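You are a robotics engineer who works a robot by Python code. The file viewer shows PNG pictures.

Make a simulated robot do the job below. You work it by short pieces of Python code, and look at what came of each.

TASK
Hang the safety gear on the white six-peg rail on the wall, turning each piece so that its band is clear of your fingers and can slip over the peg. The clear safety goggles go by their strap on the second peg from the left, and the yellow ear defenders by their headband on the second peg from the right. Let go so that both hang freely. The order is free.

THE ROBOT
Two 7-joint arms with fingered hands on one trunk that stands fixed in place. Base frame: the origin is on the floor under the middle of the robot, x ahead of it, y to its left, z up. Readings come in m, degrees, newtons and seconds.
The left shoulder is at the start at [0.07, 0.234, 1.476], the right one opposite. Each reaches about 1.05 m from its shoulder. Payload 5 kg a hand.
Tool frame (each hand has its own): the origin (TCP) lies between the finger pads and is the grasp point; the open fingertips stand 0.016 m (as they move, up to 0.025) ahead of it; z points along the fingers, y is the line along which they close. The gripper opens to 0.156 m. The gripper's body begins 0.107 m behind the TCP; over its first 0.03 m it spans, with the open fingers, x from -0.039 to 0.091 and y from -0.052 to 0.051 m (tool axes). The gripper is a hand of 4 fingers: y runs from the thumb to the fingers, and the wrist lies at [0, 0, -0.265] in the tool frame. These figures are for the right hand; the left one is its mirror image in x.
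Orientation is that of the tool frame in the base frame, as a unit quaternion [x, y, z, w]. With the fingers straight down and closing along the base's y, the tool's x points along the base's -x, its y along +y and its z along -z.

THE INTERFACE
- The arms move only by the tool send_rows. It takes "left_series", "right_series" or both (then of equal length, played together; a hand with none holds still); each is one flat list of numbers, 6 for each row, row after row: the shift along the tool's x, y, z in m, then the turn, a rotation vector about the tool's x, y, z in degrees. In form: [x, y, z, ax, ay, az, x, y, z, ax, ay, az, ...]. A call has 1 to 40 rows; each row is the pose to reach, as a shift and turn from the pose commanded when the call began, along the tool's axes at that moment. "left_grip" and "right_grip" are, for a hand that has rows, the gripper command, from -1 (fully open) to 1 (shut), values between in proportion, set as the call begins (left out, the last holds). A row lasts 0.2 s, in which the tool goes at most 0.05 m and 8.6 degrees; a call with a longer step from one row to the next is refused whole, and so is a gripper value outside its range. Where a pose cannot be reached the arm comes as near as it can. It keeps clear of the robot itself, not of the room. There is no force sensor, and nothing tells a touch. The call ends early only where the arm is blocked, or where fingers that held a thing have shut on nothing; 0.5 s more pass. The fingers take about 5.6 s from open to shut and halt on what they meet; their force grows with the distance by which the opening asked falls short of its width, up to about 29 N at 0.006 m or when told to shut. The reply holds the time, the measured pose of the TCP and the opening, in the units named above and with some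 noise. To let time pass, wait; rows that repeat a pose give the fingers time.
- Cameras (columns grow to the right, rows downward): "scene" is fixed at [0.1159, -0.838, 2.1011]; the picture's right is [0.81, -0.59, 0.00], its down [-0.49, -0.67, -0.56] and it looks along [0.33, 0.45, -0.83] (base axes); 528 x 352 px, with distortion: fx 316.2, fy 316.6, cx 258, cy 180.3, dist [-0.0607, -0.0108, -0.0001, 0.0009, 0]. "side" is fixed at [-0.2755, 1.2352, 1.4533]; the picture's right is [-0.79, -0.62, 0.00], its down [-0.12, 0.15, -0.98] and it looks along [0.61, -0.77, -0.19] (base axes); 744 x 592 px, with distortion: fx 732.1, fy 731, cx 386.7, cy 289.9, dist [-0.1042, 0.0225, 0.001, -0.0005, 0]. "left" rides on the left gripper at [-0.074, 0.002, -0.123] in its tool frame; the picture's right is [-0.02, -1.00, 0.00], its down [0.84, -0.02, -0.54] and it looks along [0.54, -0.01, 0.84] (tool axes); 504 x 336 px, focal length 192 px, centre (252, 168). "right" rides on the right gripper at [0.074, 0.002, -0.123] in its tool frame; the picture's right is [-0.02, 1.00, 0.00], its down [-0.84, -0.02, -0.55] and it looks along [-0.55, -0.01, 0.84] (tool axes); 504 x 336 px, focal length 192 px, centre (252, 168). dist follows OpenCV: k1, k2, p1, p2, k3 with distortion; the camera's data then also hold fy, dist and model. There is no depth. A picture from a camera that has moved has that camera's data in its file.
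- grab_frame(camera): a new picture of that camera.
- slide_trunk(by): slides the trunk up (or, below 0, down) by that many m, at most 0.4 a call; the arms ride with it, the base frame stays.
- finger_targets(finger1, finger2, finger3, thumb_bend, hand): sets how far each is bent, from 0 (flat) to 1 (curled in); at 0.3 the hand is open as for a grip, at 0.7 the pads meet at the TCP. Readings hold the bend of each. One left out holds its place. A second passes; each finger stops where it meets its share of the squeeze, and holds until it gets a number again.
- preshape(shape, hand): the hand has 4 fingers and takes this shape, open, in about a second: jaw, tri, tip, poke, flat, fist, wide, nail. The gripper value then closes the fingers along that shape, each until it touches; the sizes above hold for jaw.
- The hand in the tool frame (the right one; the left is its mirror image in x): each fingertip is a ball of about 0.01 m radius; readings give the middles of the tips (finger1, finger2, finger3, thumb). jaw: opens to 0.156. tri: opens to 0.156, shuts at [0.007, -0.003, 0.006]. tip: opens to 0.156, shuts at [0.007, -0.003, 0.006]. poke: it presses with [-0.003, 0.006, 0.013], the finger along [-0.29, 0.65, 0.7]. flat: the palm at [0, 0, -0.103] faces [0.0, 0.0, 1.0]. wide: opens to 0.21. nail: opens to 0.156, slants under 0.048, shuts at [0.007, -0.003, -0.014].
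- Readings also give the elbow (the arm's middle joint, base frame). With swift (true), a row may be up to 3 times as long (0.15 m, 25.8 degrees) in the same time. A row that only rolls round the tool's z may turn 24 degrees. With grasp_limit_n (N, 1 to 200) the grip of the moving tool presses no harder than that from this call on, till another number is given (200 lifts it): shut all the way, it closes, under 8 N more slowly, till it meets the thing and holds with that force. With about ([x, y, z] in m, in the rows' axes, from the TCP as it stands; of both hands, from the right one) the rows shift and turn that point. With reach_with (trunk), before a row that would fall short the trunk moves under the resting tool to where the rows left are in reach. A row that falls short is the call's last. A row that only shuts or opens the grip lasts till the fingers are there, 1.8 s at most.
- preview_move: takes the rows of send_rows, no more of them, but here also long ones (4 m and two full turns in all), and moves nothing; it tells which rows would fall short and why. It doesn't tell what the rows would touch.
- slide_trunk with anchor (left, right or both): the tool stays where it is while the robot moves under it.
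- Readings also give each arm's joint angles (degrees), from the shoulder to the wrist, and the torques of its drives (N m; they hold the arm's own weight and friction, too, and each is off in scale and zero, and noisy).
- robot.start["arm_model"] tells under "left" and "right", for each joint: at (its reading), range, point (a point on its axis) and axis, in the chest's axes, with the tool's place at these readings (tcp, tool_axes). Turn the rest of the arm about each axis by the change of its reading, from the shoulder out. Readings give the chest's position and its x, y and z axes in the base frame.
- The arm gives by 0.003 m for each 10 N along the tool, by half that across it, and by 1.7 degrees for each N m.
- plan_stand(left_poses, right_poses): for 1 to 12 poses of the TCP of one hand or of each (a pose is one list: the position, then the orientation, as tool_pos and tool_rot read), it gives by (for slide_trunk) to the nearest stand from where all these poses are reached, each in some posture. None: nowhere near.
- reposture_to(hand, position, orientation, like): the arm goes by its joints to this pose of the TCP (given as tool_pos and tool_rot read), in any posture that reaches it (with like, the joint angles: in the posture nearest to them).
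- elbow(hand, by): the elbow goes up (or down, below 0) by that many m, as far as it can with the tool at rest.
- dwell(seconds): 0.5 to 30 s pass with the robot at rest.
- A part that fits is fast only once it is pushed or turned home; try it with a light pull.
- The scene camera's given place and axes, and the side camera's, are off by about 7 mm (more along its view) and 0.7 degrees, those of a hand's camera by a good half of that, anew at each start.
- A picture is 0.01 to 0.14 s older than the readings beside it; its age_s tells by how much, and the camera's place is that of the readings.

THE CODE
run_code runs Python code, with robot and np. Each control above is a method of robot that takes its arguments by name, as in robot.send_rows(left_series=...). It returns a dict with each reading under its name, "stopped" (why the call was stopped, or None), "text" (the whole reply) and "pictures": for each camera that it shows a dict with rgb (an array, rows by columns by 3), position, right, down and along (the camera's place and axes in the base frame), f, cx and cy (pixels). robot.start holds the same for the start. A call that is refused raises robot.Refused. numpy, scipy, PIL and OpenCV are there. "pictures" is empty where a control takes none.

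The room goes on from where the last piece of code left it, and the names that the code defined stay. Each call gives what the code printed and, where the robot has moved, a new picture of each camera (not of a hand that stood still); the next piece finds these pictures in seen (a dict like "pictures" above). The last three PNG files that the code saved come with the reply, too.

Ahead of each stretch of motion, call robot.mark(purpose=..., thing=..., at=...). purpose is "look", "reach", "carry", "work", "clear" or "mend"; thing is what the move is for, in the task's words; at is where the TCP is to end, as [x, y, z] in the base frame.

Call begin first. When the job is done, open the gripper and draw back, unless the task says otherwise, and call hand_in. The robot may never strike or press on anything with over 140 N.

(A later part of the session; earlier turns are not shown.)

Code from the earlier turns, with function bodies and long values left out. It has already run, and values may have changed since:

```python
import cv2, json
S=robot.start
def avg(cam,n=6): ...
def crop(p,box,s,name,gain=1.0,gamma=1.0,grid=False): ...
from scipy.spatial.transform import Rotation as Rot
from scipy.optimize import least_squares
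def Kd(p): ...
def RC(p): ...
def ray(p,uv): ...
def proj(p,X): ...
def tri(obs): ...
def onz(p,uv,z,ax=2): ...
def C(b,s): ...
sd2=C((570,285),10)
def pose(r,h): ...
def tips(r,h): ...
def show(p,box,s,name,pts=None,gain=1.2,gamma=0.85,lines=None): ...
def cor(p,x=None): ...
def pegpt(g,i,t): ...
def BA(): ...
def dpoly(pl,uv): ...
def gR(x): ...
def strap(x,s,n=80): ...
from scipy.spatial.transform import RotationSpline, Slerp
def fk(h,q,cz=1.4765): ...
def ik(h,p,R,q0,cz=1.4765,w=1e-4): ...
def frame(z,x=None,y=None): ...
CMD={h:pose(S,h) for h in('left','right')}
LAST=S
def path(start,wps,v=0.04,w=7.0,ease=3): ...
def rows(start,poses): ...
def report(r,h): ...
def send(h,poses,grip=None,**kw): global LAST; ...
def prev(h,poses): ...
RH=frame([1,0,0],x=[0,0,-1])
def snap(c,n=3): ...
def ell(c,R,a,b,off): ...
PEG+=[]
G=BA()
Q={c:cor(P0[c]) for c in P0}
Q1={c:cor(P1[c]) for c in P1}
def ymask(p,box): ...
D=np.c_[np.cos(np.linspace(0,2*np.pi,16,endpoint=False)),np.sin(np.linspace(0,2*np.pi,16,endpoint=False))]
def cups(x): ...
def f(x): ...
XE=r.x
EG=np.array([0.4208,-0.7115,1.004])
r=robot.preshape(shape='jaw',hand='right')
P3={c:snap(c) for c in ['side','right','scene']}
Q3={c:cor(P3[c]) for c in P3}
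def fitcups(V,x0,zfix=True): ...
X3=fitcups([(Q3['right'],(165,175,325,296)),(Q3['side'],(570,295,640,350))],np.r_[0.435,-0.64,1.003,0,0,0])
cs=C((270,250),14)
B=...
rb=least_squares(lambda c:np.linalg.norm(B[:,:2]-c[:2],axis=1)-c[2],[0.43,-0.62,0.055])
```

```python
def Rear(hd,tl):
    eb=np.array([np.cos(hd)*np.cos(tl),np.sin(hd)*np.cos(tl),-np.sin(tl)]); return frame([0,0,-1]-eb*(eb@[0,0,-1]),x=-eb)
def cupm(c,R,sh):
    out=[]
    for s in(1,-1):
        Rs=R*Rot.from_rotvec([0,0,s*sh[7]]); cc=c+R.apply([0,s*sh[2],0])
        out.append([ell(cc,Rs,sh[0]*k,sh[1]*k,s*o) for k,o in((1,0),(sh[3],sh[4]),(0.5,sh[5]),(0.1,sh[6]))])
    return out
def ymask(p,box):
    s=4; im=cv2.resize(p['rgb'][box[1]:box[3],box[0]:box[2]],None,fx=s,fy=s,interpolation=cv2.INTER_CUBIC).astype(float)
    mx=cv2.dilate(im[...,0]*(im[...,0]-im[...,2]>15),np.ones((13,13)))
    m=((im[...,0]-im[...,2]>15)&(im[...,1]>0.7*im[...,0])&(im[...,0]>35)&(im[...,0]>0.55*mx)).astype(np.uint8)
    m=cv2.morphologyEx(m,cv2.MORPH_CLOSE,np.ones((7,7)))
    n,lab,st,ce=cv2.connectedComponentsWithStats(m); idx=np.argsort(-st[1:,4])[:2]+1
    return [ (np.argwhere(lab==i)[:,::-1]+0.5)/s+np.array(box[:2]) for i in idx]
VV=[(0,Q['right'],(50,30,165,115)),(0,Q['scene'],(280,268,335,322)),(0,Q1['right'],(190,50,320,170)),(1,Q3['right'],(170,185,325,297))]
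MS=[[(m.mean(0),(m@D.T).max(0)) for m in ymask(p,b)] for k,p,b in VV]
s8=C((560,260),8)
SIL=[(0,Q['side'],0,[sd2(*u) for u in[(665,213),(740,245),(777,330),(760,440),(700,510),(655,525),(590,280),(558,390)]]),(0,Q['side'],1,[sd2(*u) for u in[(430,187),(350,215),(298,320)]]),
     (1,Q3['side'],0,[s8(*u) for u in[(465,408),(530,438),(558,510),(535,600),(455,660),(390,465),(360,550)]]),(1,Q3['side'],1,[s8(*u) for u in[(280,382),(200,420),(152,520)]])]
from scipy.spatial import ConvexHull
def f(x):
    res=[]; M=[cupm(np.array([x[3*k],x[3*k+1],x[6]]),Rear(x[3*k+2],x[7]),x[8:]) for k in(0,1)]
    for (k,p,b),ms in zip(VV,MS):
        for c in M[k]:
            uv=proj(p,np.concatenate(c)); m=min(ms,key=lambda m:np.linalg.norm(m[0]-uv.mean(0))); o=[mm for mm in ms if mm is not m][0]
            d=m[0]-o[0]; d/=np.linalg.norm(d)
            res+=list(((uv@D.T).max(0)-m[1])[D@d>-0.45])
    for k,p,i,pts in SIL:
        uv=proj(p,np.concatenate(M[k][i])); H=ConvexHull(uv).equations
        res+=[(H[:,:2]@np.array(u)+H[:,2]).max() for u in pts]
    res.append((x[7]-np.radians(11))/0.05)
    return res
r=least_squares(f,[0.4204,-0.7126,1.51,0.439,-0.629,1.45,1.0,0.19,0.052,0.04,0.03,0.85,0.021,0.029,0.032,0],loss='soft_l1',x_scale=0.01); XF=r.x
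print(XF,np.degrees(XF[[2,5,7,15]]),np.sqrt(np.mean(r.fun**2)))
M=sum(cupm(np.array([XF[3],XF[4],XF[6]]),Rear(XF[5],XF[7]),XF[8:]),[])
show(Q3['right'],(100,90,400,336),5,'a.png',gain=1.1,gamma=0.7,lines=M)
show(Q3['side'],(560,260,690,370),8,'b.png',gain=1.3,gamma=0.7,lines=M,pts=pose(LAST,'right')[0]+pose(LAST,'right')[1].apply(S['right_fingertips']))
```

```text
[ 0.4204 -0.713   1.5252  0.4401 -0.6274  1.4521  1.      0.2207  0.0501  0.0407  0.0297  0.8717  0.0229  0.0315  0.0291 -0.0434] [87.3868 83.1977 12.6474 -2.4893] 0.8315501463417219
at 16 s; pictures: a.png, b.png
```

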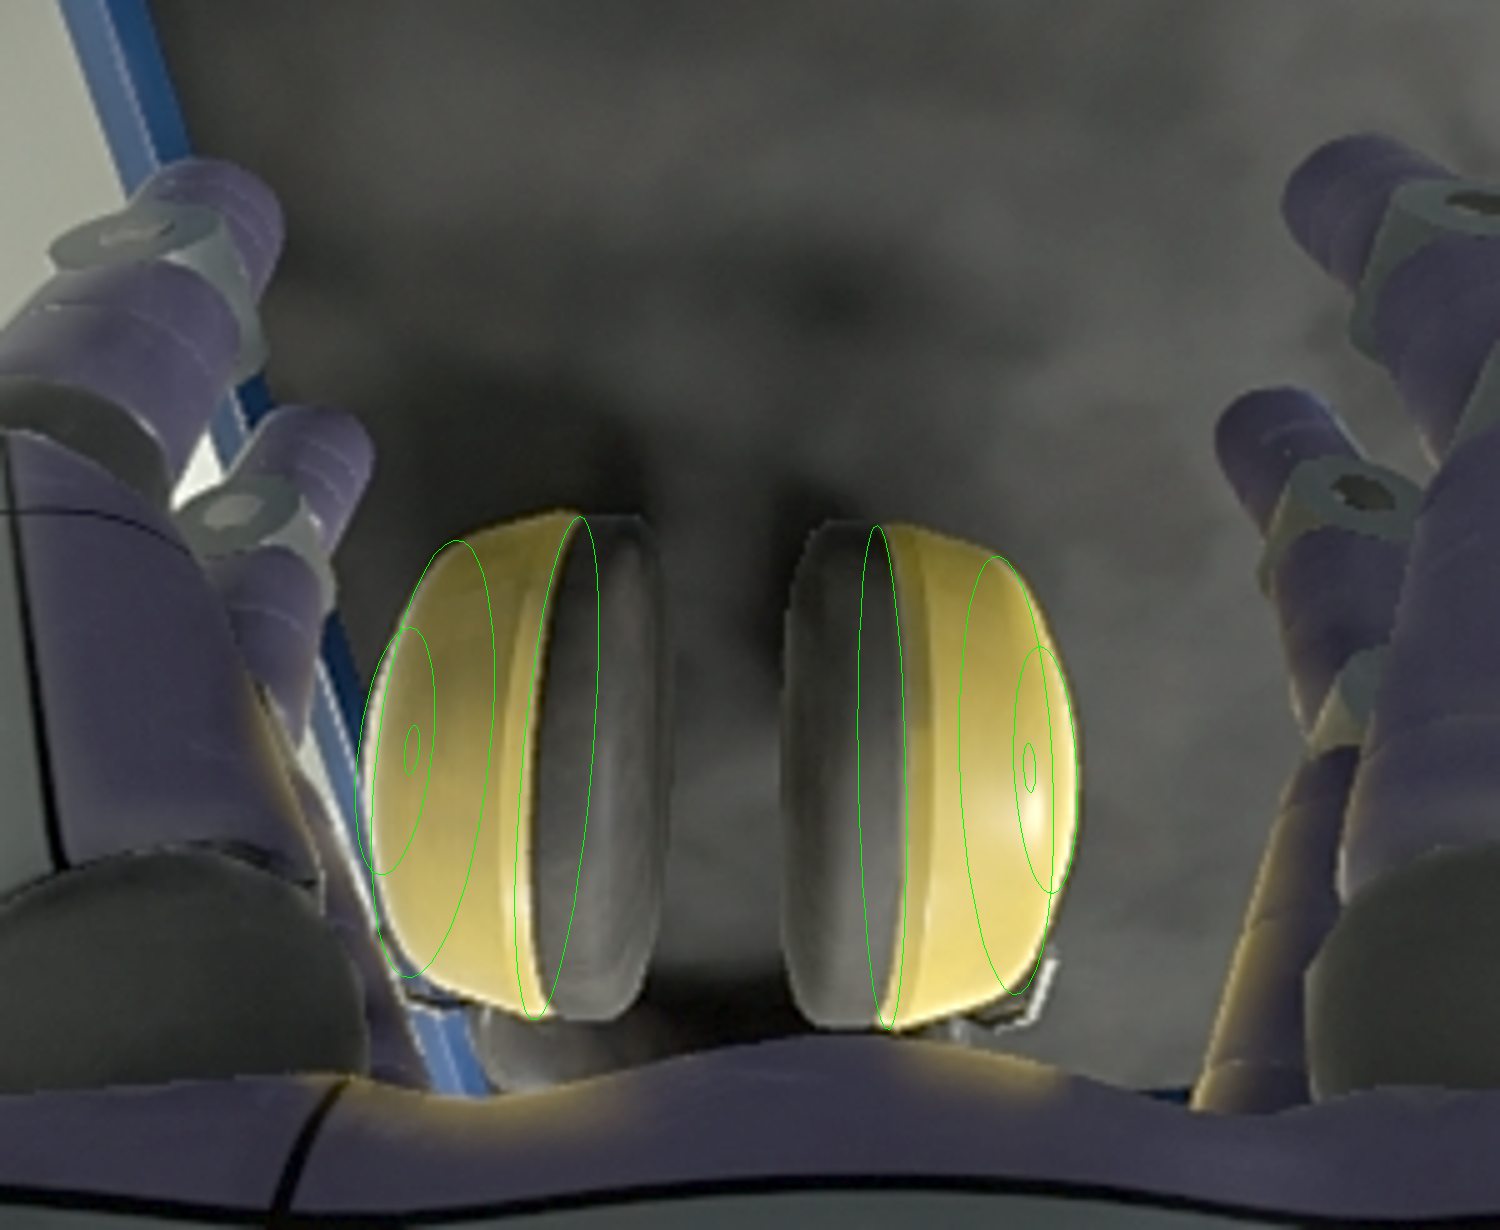

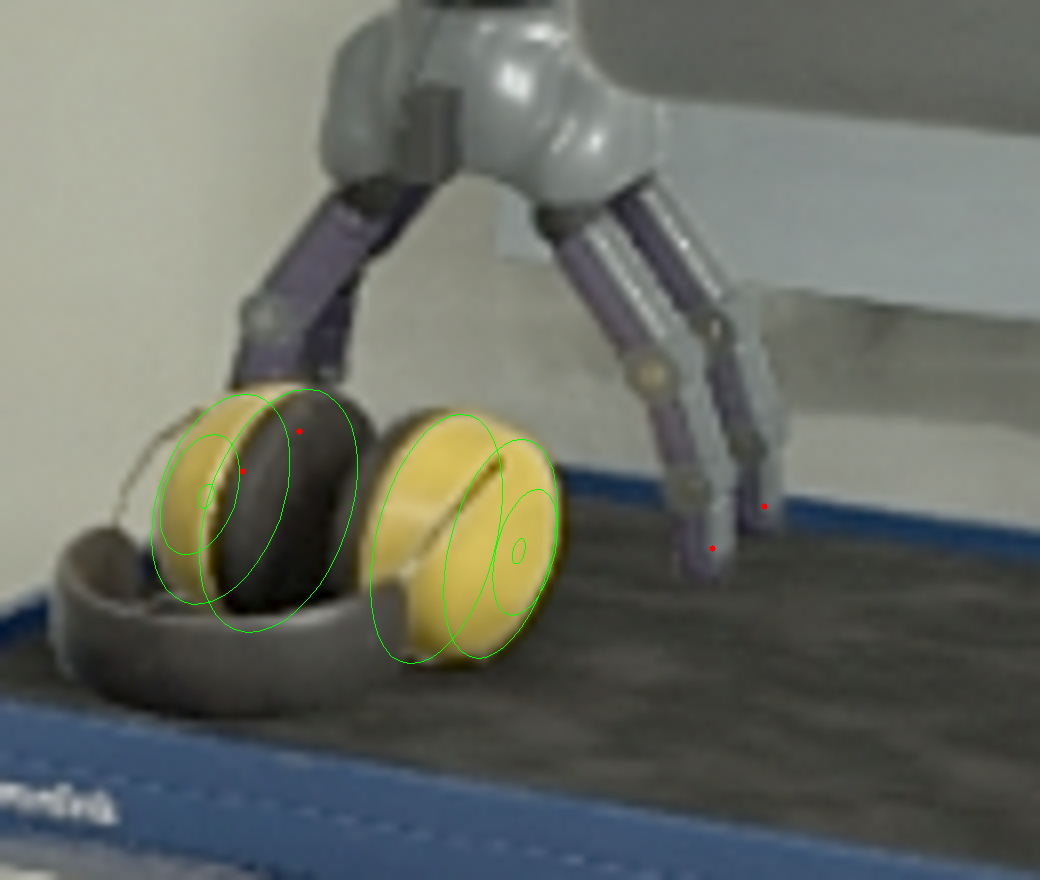

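```python
RE=Rear(np.radians(83.2),np.radians(11)); EC=np.array([0.440,-0.6274,1.000])
EG=EC+RE.apply([-0.003,0,0.004]); print(EG)
gv=lambda gap:1-2*gap/0.156
robot.mark(purpose='mend',thing='yellow ear defenders',at=[float(x) for x in EG])
r=send('right',path(CMD['right'],[(np.array([0.434,-0.675,1.001]),RE),(EG,RE)],v=0.025,ease=2),grip=-1.0,grasp_limit_n=200)
p,R=pose(r,'right'); print('cups in tool',R.inv().apply(EC-p))
pa=snap('right',1)
r=send('right',[CMD['right']],grip=gv(0.116)); print(r['right_fingertips'])
pb=snap('right',1)
M=sum(cupm(EC,Rear(XF[5],XF[7]),XF[8:]),[])
show(cor(pa),(100,60,400,300),4,'a.png',gain=1.1,gamma=0.7,lines=M)
show(cor(pb),(100,60,400,300),4,'b.png',gain=1.1,gamma=0.7,lines=M)
```

```text
[ 0.4403 -0.6252  0.9955]
stopped None t 17.5 pos [ 0.4411 -0.6229  0.9961] err mm [0.8417 2.3337 0.5989] rot err [-0.07 -0.31  0.15]
 gap 0.1554 bend [0.3, 0.3, 0.3, 0.3] q [26.8, 94.2, -57.6, 90.7, -98.7, 60.4, 9.7] elbow [0.0857, -0.5857, 1.4809] chest 1.4762
 tq [13.57, 15.64, 16.9, -1.64, 0.75, 0.1, -0.13]
cups in tool [ 0.0053  0.0006 -0.003 ]
stopped None t 19.0 pos [ 0.4413 -0.6233  0.996 ] err mm [1.0417 1.9337 0.4989] rot err [ 0.09 -0.32  0.15]
 gap 0.1175 bend [0.4, 0.42, 0.41, 0.39] q [26.8, 94.2, -57.6, 90.6, -98.5, 60.2, 9.6] elbow [0.0834, -0.5853, 1.4794] chest 1.4762
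 tq [12.78, 16.27, 16.63, -1.3, 0.61, 0.05, -0.1]
[[0.0227, 0.0673, 0.0067], [-0.0221, 0.064, 0.0078], [-0.022, -0.0662, 0.007], [0.0233, -0.0703, 0.0068]]
at 19 s; pictures: scene, right, side, a.png, b.png
```

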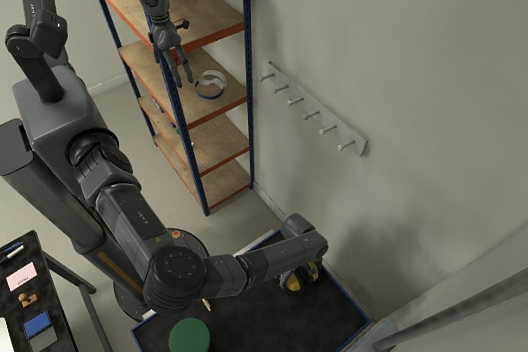

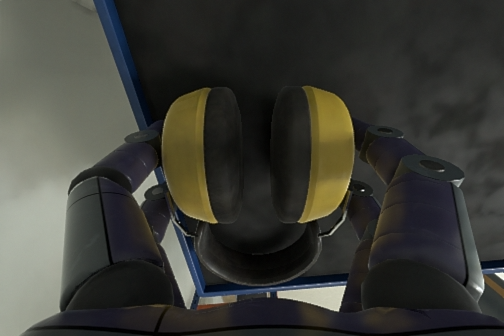

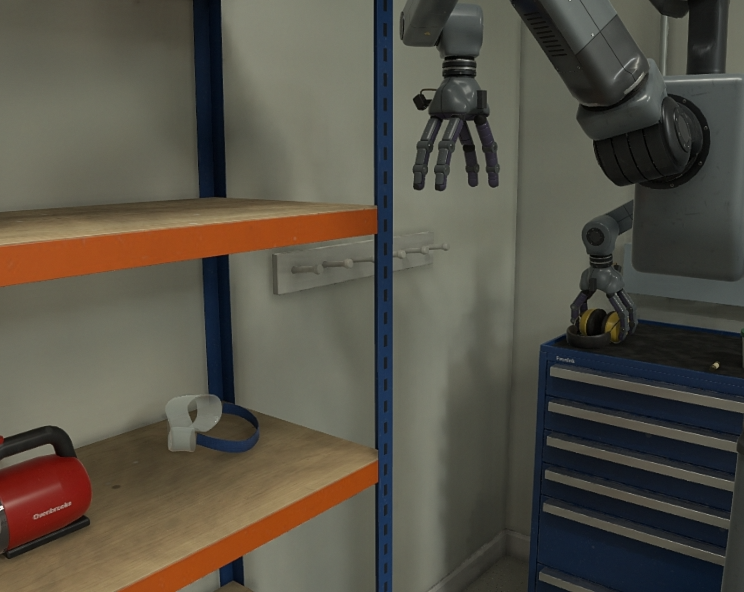

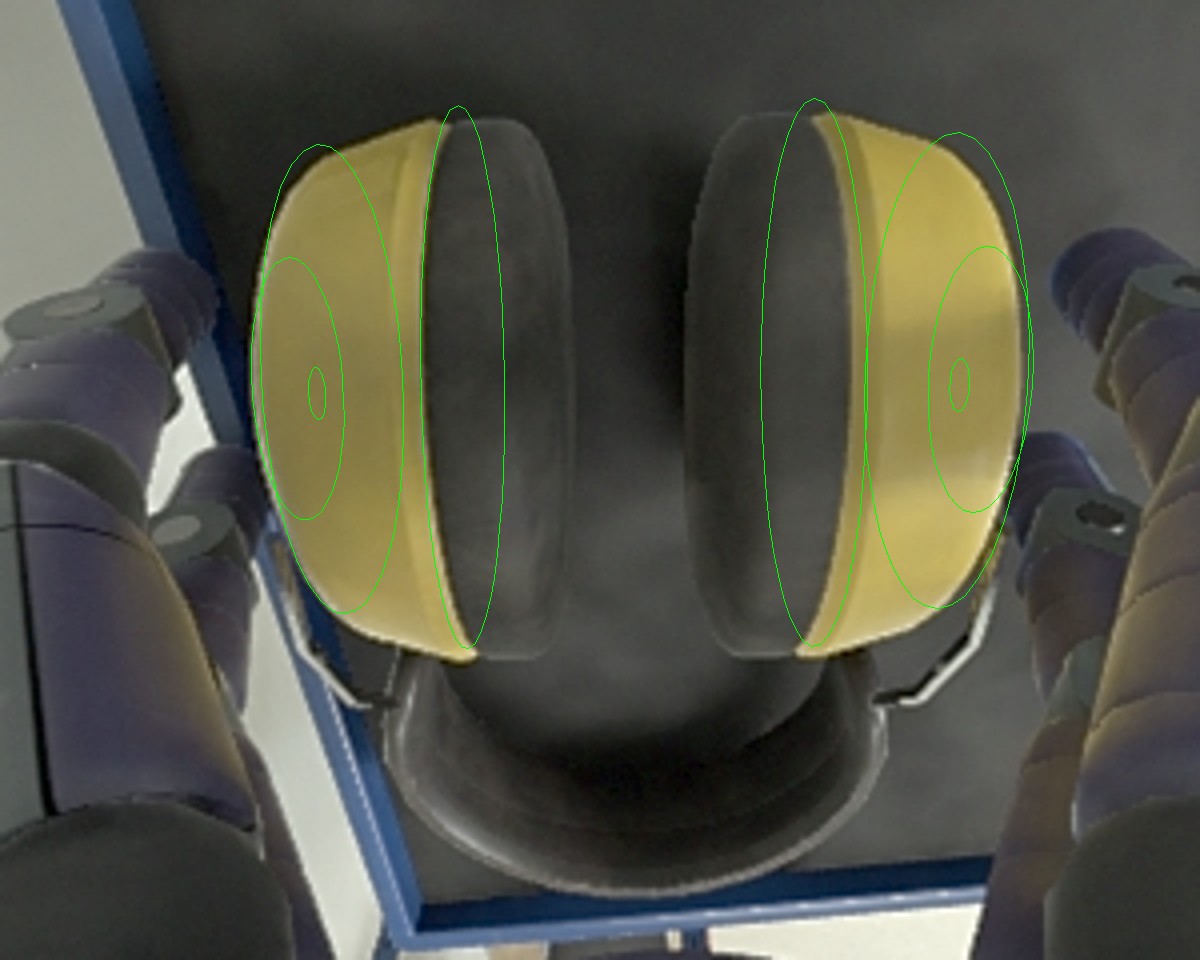

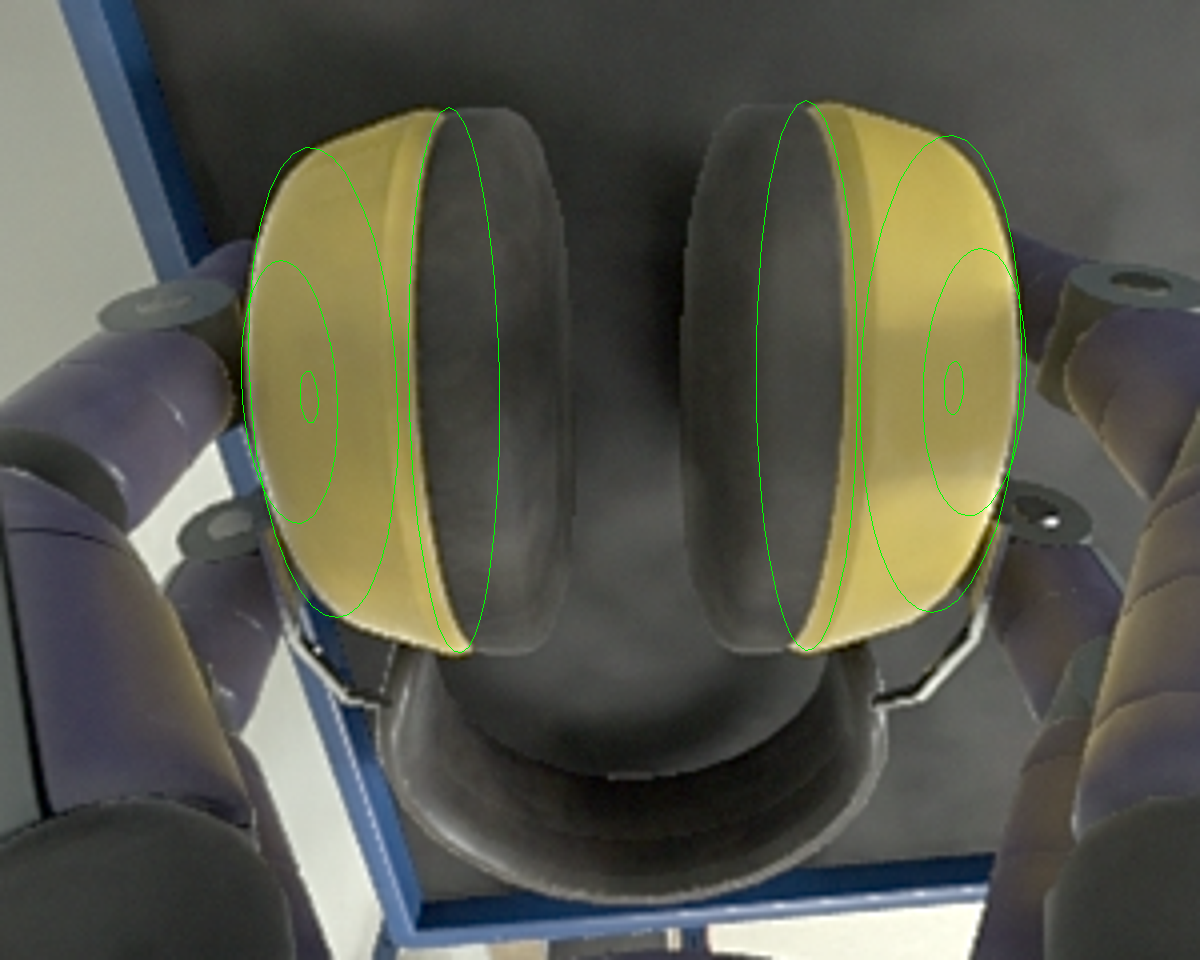

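```python
pa=snap('right',1)
r=send('right',[CMD['right']],grip=gv(0.1128)); print(r['right_fingertips'])
pc=snap('right',1)
def ystat(p): return [np.r_[m.mean(0),m[:,1].min(),m[:,1].max()].round(1) for m in sorted(ymask(p,(155,50,362,290)),key=lambda m:m[:,0].mean())]
for p in(pb,pa,pc): print(ystat(p))
show(cor(pc),(100,60,400,300),4,'b.png',gain=1.1,gamma=0.7,lines=M)
```

```text
stopped None t 19.7 pos [ 0.4413 -0.6233  0.996 ] err mm [1.0417 1.9337 0.4989] rot err [ 0.09 -0.32  0.15]
 gap 0.1177 bend [0.4, 0.42, 0.41, 0.39] q [26.8, 94.3, -57.6, 90.6, -98.5, 60.2, 9.6] elbow [0.0834, -0.5853, 1.4794] chest 1.4762
 tq [12.77, 15.74, 16.57, -1.72, 0.62, 0.13, -0.1]
[[0.0227, 0.0673, 0.0067], [-0.0221, 0.064, 0.0078], [-0.022, -0.0662, 0.007], [0.022, -0.0698, 0.0072]]
[array([187.1, 155.9,  87.9, 223.4]), array([328.4, 154.2,  85.6, 223.1])]
[array([187.1, 155.8,  87.6, 223.4]), array([328.4, 154.1,  85.6, 223.1])]
[array([187.4, 155.9,  87.9, 223.6]), array([328.8, 154.2,  85.6, 223.1])]
at 20 s; pictures: scene, side, b.png
```

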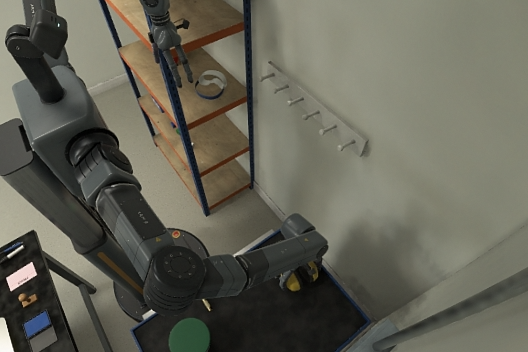

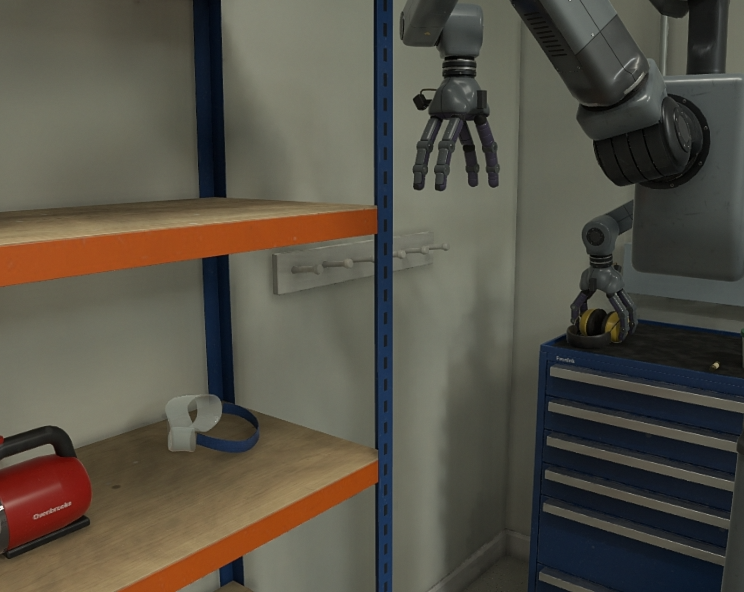

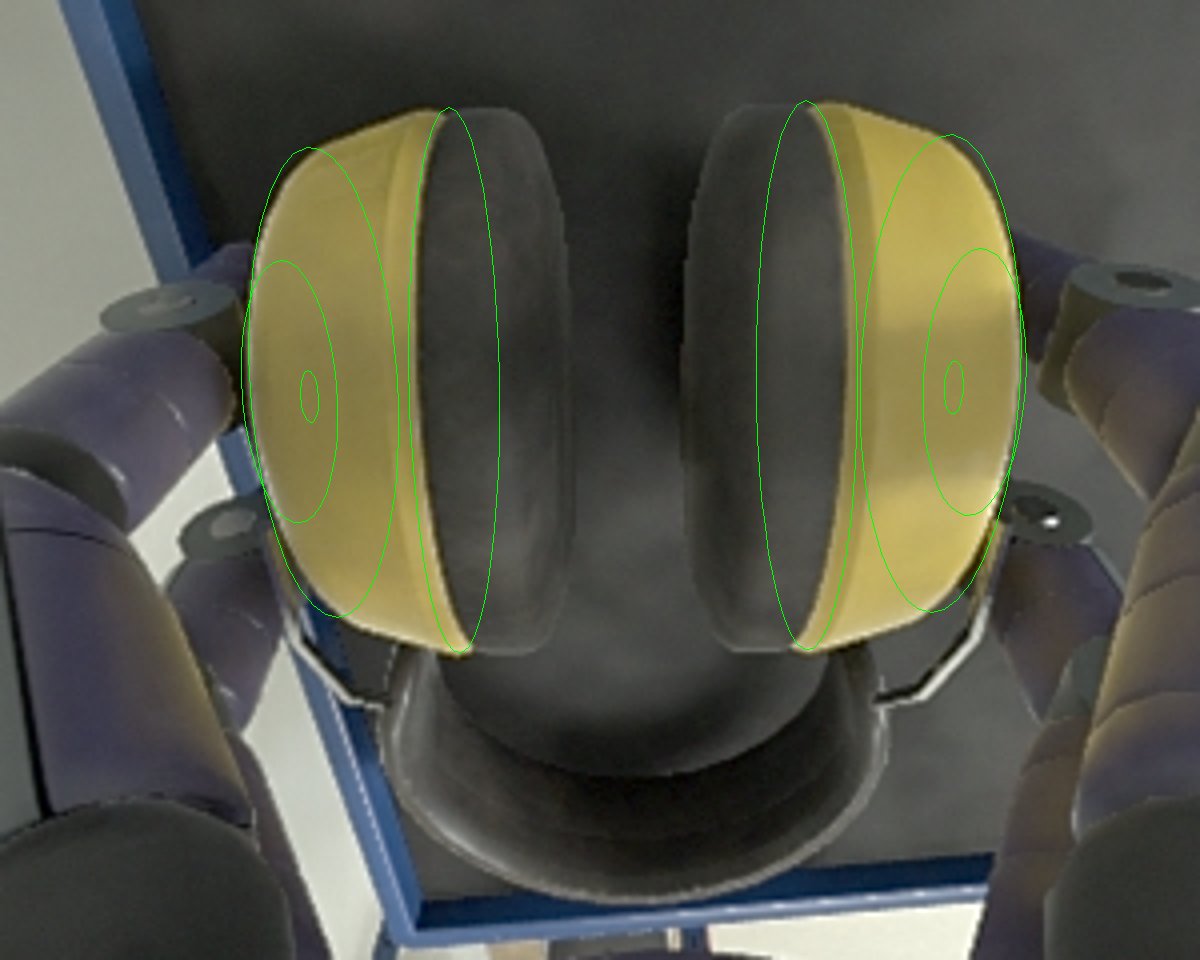

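```python
K5=pegpt(G,5,'k'); K2=pegpt(G,2,'k'); print(K5,K2)
HP=np.array([0.735,K5[1],1.112])
robot.mark(purpose='carry',thing='yellow ear defenders',at=[0.84,float(K5[1]),1.08])
up=np.array([0.443,-0.618,1.075])
r=send('right',path(CMD['right'],[(up,RE)],v=0.025,ease=2)); print(r['right_fingertips'])
pd=snap('right',1); print(ystat(pd))
ps=path(CMD['right'],[(np.array([0.52,-0.52,1.17]),Slerp([0,1],Rot.concatenate([RE,RH]))(0.35)),(HP,RH)],v=0.035,w=6.5); print(len(ps))
_=prev('right',ps)
q=np.array(r['right_joint angles'])
for p,R in ps[::2]:
    q,e=ik('right',p,R,q); print(p,q.round(0),round(e,4),fk('right',q)[2][3])
```

```text
[ 0.8061 -0.2986  1.2097] [0.8061 0.0003 1.2097]
stopped None t 21.1 pos [ 0.4408 -0.6178  1.0739] err mm [-2.2  0.2 -1.1] rot err [ 0.09 -0.32  0.15]
 gap 0.1178 bend [0.4, 0.42, 0.41, 0.39] q [32.6, 100.6, -56.7, 96.5, -95.0, 66.8, 8.9] elbow [0.0652, -0.5825, 1.5159] chest 1.4756
 tq [13.6, 15.73, 19.06, -2.24, 0.83, 0.07, -0.13]
[[0.0227, 0.0673, 0.0067], [-0.0221, 0.064, 0.0078], [-0.022, -0.0662, 0.007], [0.022, -0.0698, 0.0072]]
[array([187.4, 156. ,  87.6, 223.6]), array([328.8, 154. ,  85.4, 223.1])]
21
every row is in reach
right fingertips at the last pose, as now bent (base frame): [[0.742, -0.23, 1.09], [0.742, -0.234, 1.134], [0.742, -0.364, 1.134], [0.742, -0.368, 1.09]]
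[ 0.446  -0.6137  1.0816] [ 33. 101. -57.  97. -93.  66.   9.] 0.0 [ 0.0622 -0.5835  1.5212]
[ 0.4622 -0.5916  1.1142] [ 36. 106. -59. 100. -84.  60.  11.] 0.0001 [ 0.0427 -0.5793  1.5418]
[ 0.4846 -0.5629  1.1483] [ 41. 110. -63. 103. -74.  53.  13.] 0.0001 [ 0.0213 -0.5739  1.556 ]
[ 0.5106 -0.5311  1.1685] [ 44. 112. -67. 106. -67.  44.  16.] 0.0001 [ 0.007  -0.5709  1.5586]
[ 0.5403 -0.4966  1.1699] [ 47. 111. -74. 110. -60.  31.  17.] 0.0001 [ 0.0037 -0.5724  1.5497]
[ 0.5721 -0.4615  1.1686] [ 51. 109. -81. 113. -54.  17.  17.] 0.0001 [ 0.0091 -0.5768  1.5312]
[ 0.6058 -0.4258  1.1646] [  69.  104. -102.  114.  -48.    3.   13.] 0.0008 [ 0.0195 -0.5826  1.4892]
[ 0.6413 -0.3896  1.1565] [  71.   96. -106.  111.  -71.  -12.   45.] 0.0009 [ 0.0635 -0.5863  1.4689]
[ 0.6782 -0.3531  1.1431] [  67.   84. -109.  107.  -65.  -31.   47.] 0.0001 [ 0.1262 -0.58    1.4409]
[ 0.7159 -0.3166  1.1239] [  61.   70. -108.   99.  -61.  -49.   51.] 0.0001 [ 0.1941 -0.5539  1.3964]
[ 0.735  -0.2986  1.112 ] [  58.   63. -107.   93.  -60.  -57.   54.] 0.0 [ 0.2252 -0.5315  1.3691]
at 21 s; pictures: scene, right, side
```

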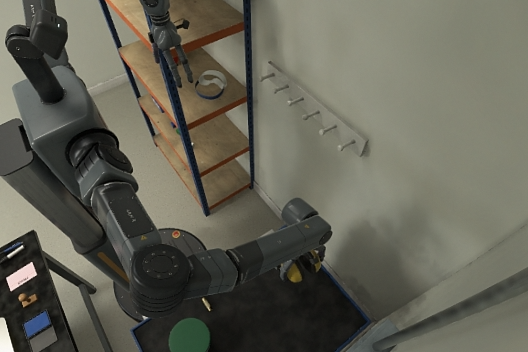

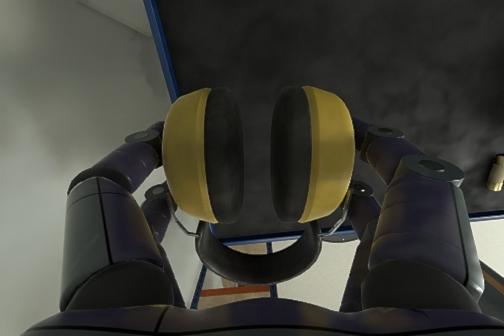

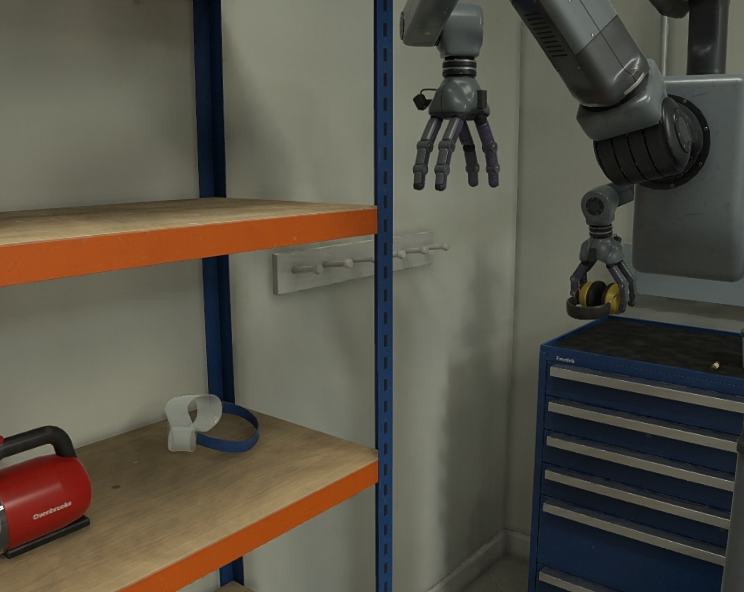

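```python
r=send('right',ps); print(r['right_fingertips'])
P4={c:snap(c,2) for c in ['side','right','scene']}; Q4={c:cor(P4[c]) for c in P4}; print(ystat(P4['right']))
KP=np.array([pegpt(G,i,t) for i in range(1,7) for t in 'kb'])
def band(p,R,cx=-0.080,cz=-0.005,rad=0.054,w=0.017):
    th=np.linspace(-1.8,1.8,30); return [p+R.apply(np.c_[cx-rad*np.cos(th),rad*np.sin(th),np.full(30,cz+s*w)]) for s in(1,-1)]
L=band(*pose(r,'right'))
show(Q4['right'],(100,60,400,320),4,'a.png',gain=1.0,gamma=0.8,lines=L,pts=KP)
show(Q4['side'],(380,200,520,330),7,'b.png',gain=1.3,gamma=0.8,lines=L,pts=KP)
show(Q4['scene'],(260,100,370,200),9,'c.png',gain=1.3,gamma=0.8,lines=L,pts=KP)
```

```text
stopped None t 26.5 pos [ 0.736  -0.2979  1.1133] err mm [1.     0.6726 1.3   ] rot err [-0. -0.  0.]
 gap 0.1178 bend [0.4, 0.42, 0.41, 0.39] q [69.5, 60.9, -120.9, 93.8, -55.7, -60.7, 56.8] elbow [0.2464, -0.5263, 1.3925] chest 1.476
 tq [22.65, 3.46, 16.76, 1.45, -0.96, -1.59, -0.1]
[[0.0227, 0.0673, 0.0067], [-0.0221, 0.064, 0.0078], [-0.022, -0.0662, 0.007], [0.022, -0.0697, 0.0072]]
[array([187.9, 155.5,  86.4, 224.4]), array([328.7, 153.8,  84.4, 223.9])]
at 27 s; pictures: scene, right, side, a.png, b.png, c.png
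```

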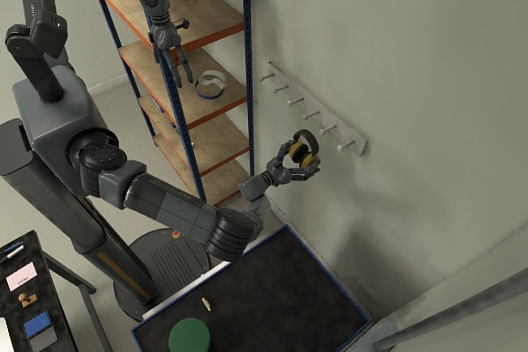

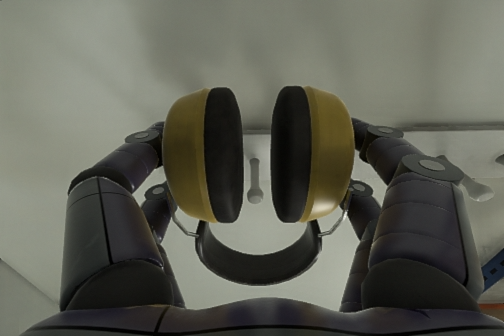

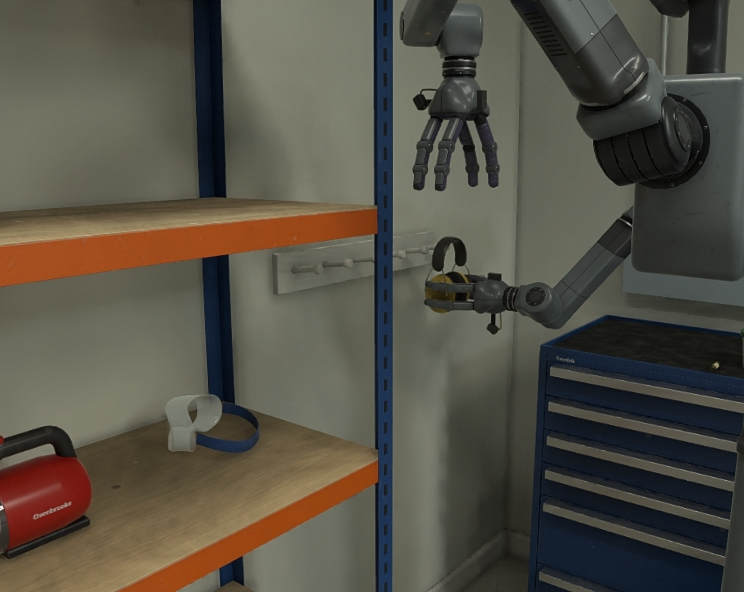

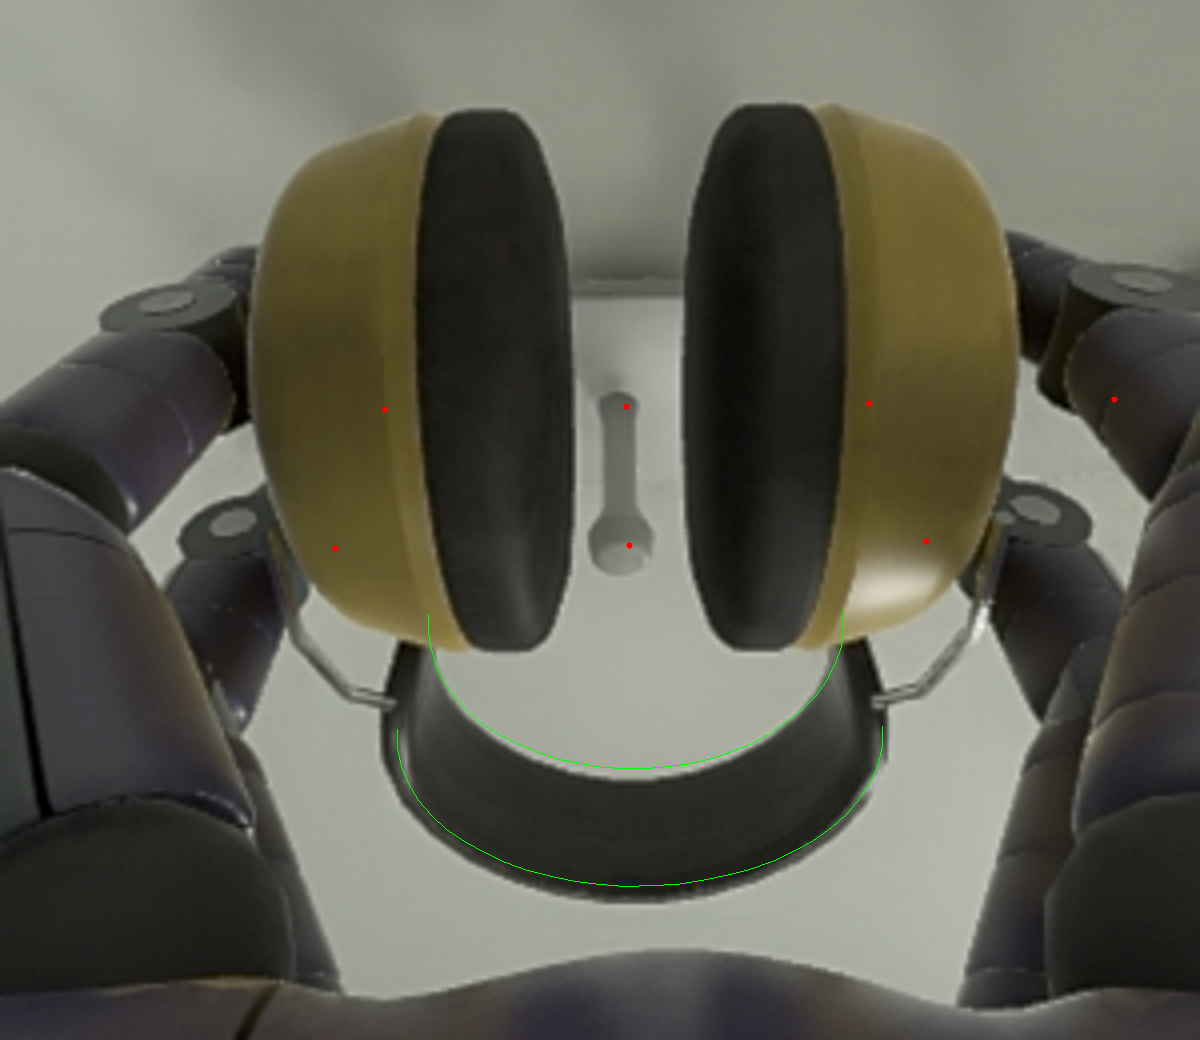

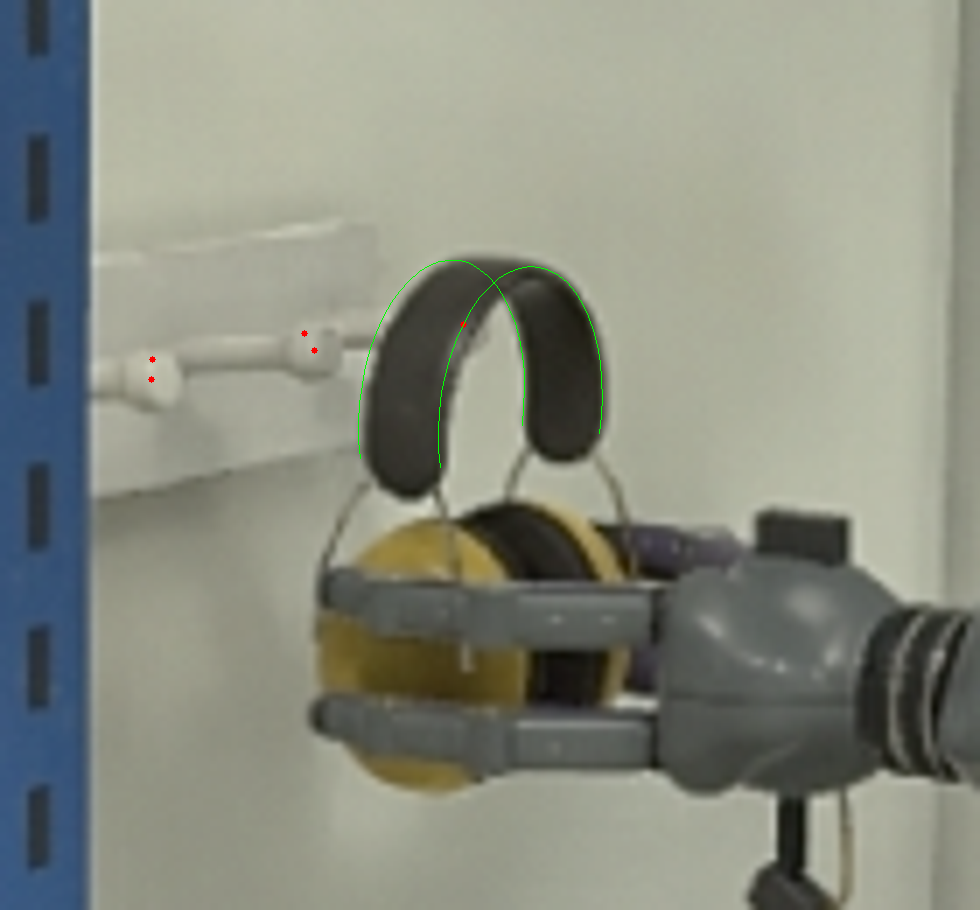

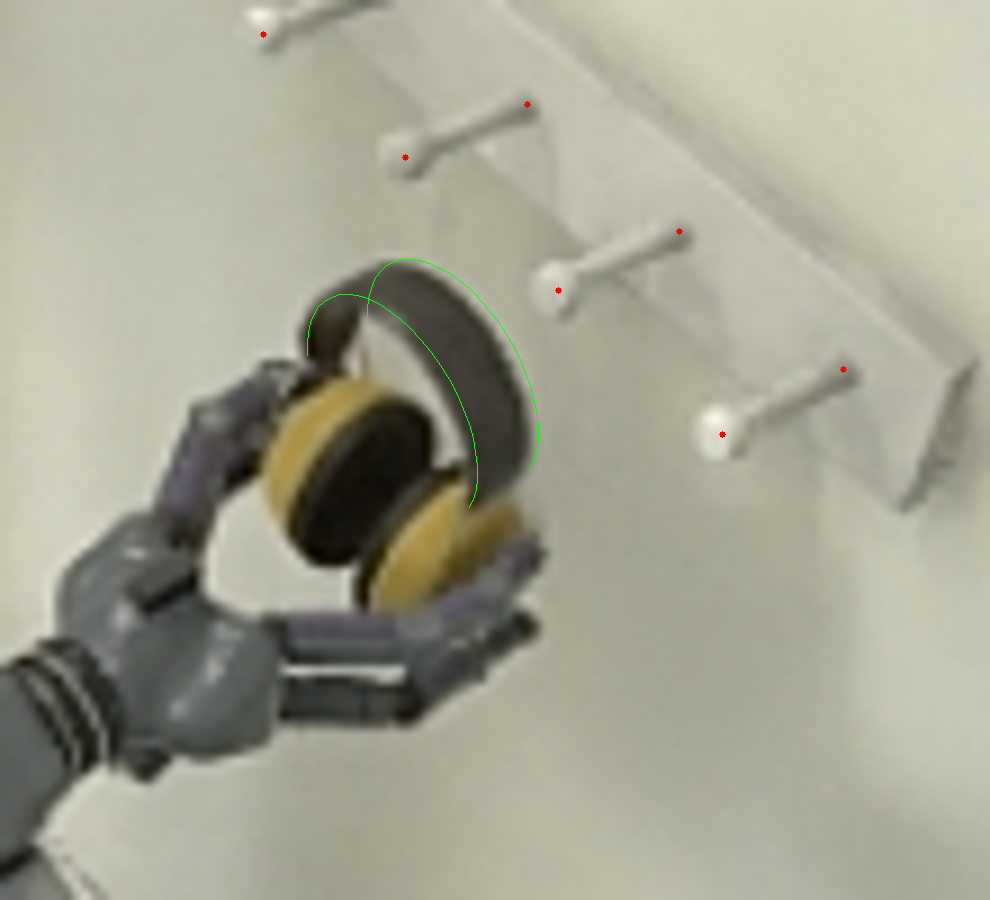

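```python
c4=C((100,60),4)
PEG+=[(P4['right'],5,'k',c4(621,544),0.6),(P4['right'],5,'b',c4(618,407),0.6),(P4['right'],2,'k',(481,192),1.0)]
G=BA(); K5=pegpt(G,5,'k'); K2=pegpt(G,2,'k'); KP=np.array([pegpt(G,i,t) for i in range(1,7) for t in 'kb'])
y=K5[1]-0.001
robot.mark(purpose='carry',thing='yellow ear defenders',at=[0.849,float(y),1.082])
r=send('right',path(CMD['right'],[(np.array([0.815,y,1.112]),RH),(np.array([0.846,y,1.104]),RH),(np.array([0.849,y,1.082]),RH)],v=0.02,ease=3)); print(r['right_fingertips'])
P5={c:snap(c,2) for c in ['side','right','scene']}; Q5={c:cor(P5[c]) for c in P5}; print(ystat(P5['right']))
L=band(*pose(r,'right'),cz=-0.008,rad=0.052)
show(Q5['right'],(160,180,360,320),6,'a.png',gain=1.0,gamma=0.8,lines=L,pts=KP)
show(Q5['side'],(380,210,480,330),8,'b.png',gain=1.3,gamma=0.8)
show(Q5['scene'],(280,100,380,200),9,'c.png',gain=1.3,gamma=0.8)
```

```text
scene [ 0.2124 -0.2445  0.0243] [-0.0042 -0.0023 -0.0086]
side [ 0.6393 -0.0091  0.1313] [-0.0007  0.0019 -0.002 ]
right [ 0.0828 -0.3373 -0.0787] [-0.0041 -0.0012 -0.0045]
left [ 0.0581  0.2467 -0.0234] [-0.0011  0.      0.0001]
peg [ 0.8068 -0.0014  1.2101  0.8813  0.      1.201   0.0998] rms 0.5991353216450376 1.8585045413769457
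railTR [ 0.8849 -0.4479  1.2413]
railBR [ 0.8836 -0.4504  1.152 ]
cabFront [ 0.5372 -0.4419  0.9688]
cabBack [ 0.5365 -0.8968  0.9693]
postfoot [ 0.4866  0.301  -0.    ]
postfoot2 [0.4559 0.3022 0.0002]
estop [0.191  0.1644 0.2646]
stopped None t 28.8 pos [ 0.8508 -0.2986  1.0861] err mm [1.8    3.1086 4.1   ] rot err [ 0.    0.   -0.16]
 gap 0.1177 bend [0.4, 0.42, 0.41, 0.39] q [68.1, 45.8, -118.2, 68.8, -54.5, -51.9, 66.5] elbow [0.3099, -0.4657, 1.364] chest 1.4765
 tq [22.92, 3.97, 11.57, -1.16, 0.57, -0.3, -0.11]
[[0.0227, 0.0673, 0.0067], [-0.0221, 0.064, 0.0078], [-0.022, -0.0662, 0.007], [0.022, -0.0697, 0.0072]]
[array([187.8, 156. ,  87.6, 224.6]), array([328.9, 154.6,  85.6, 224.1])]
at 29 s; pictures: scene, right, side, a.png, b.png, c.png
```

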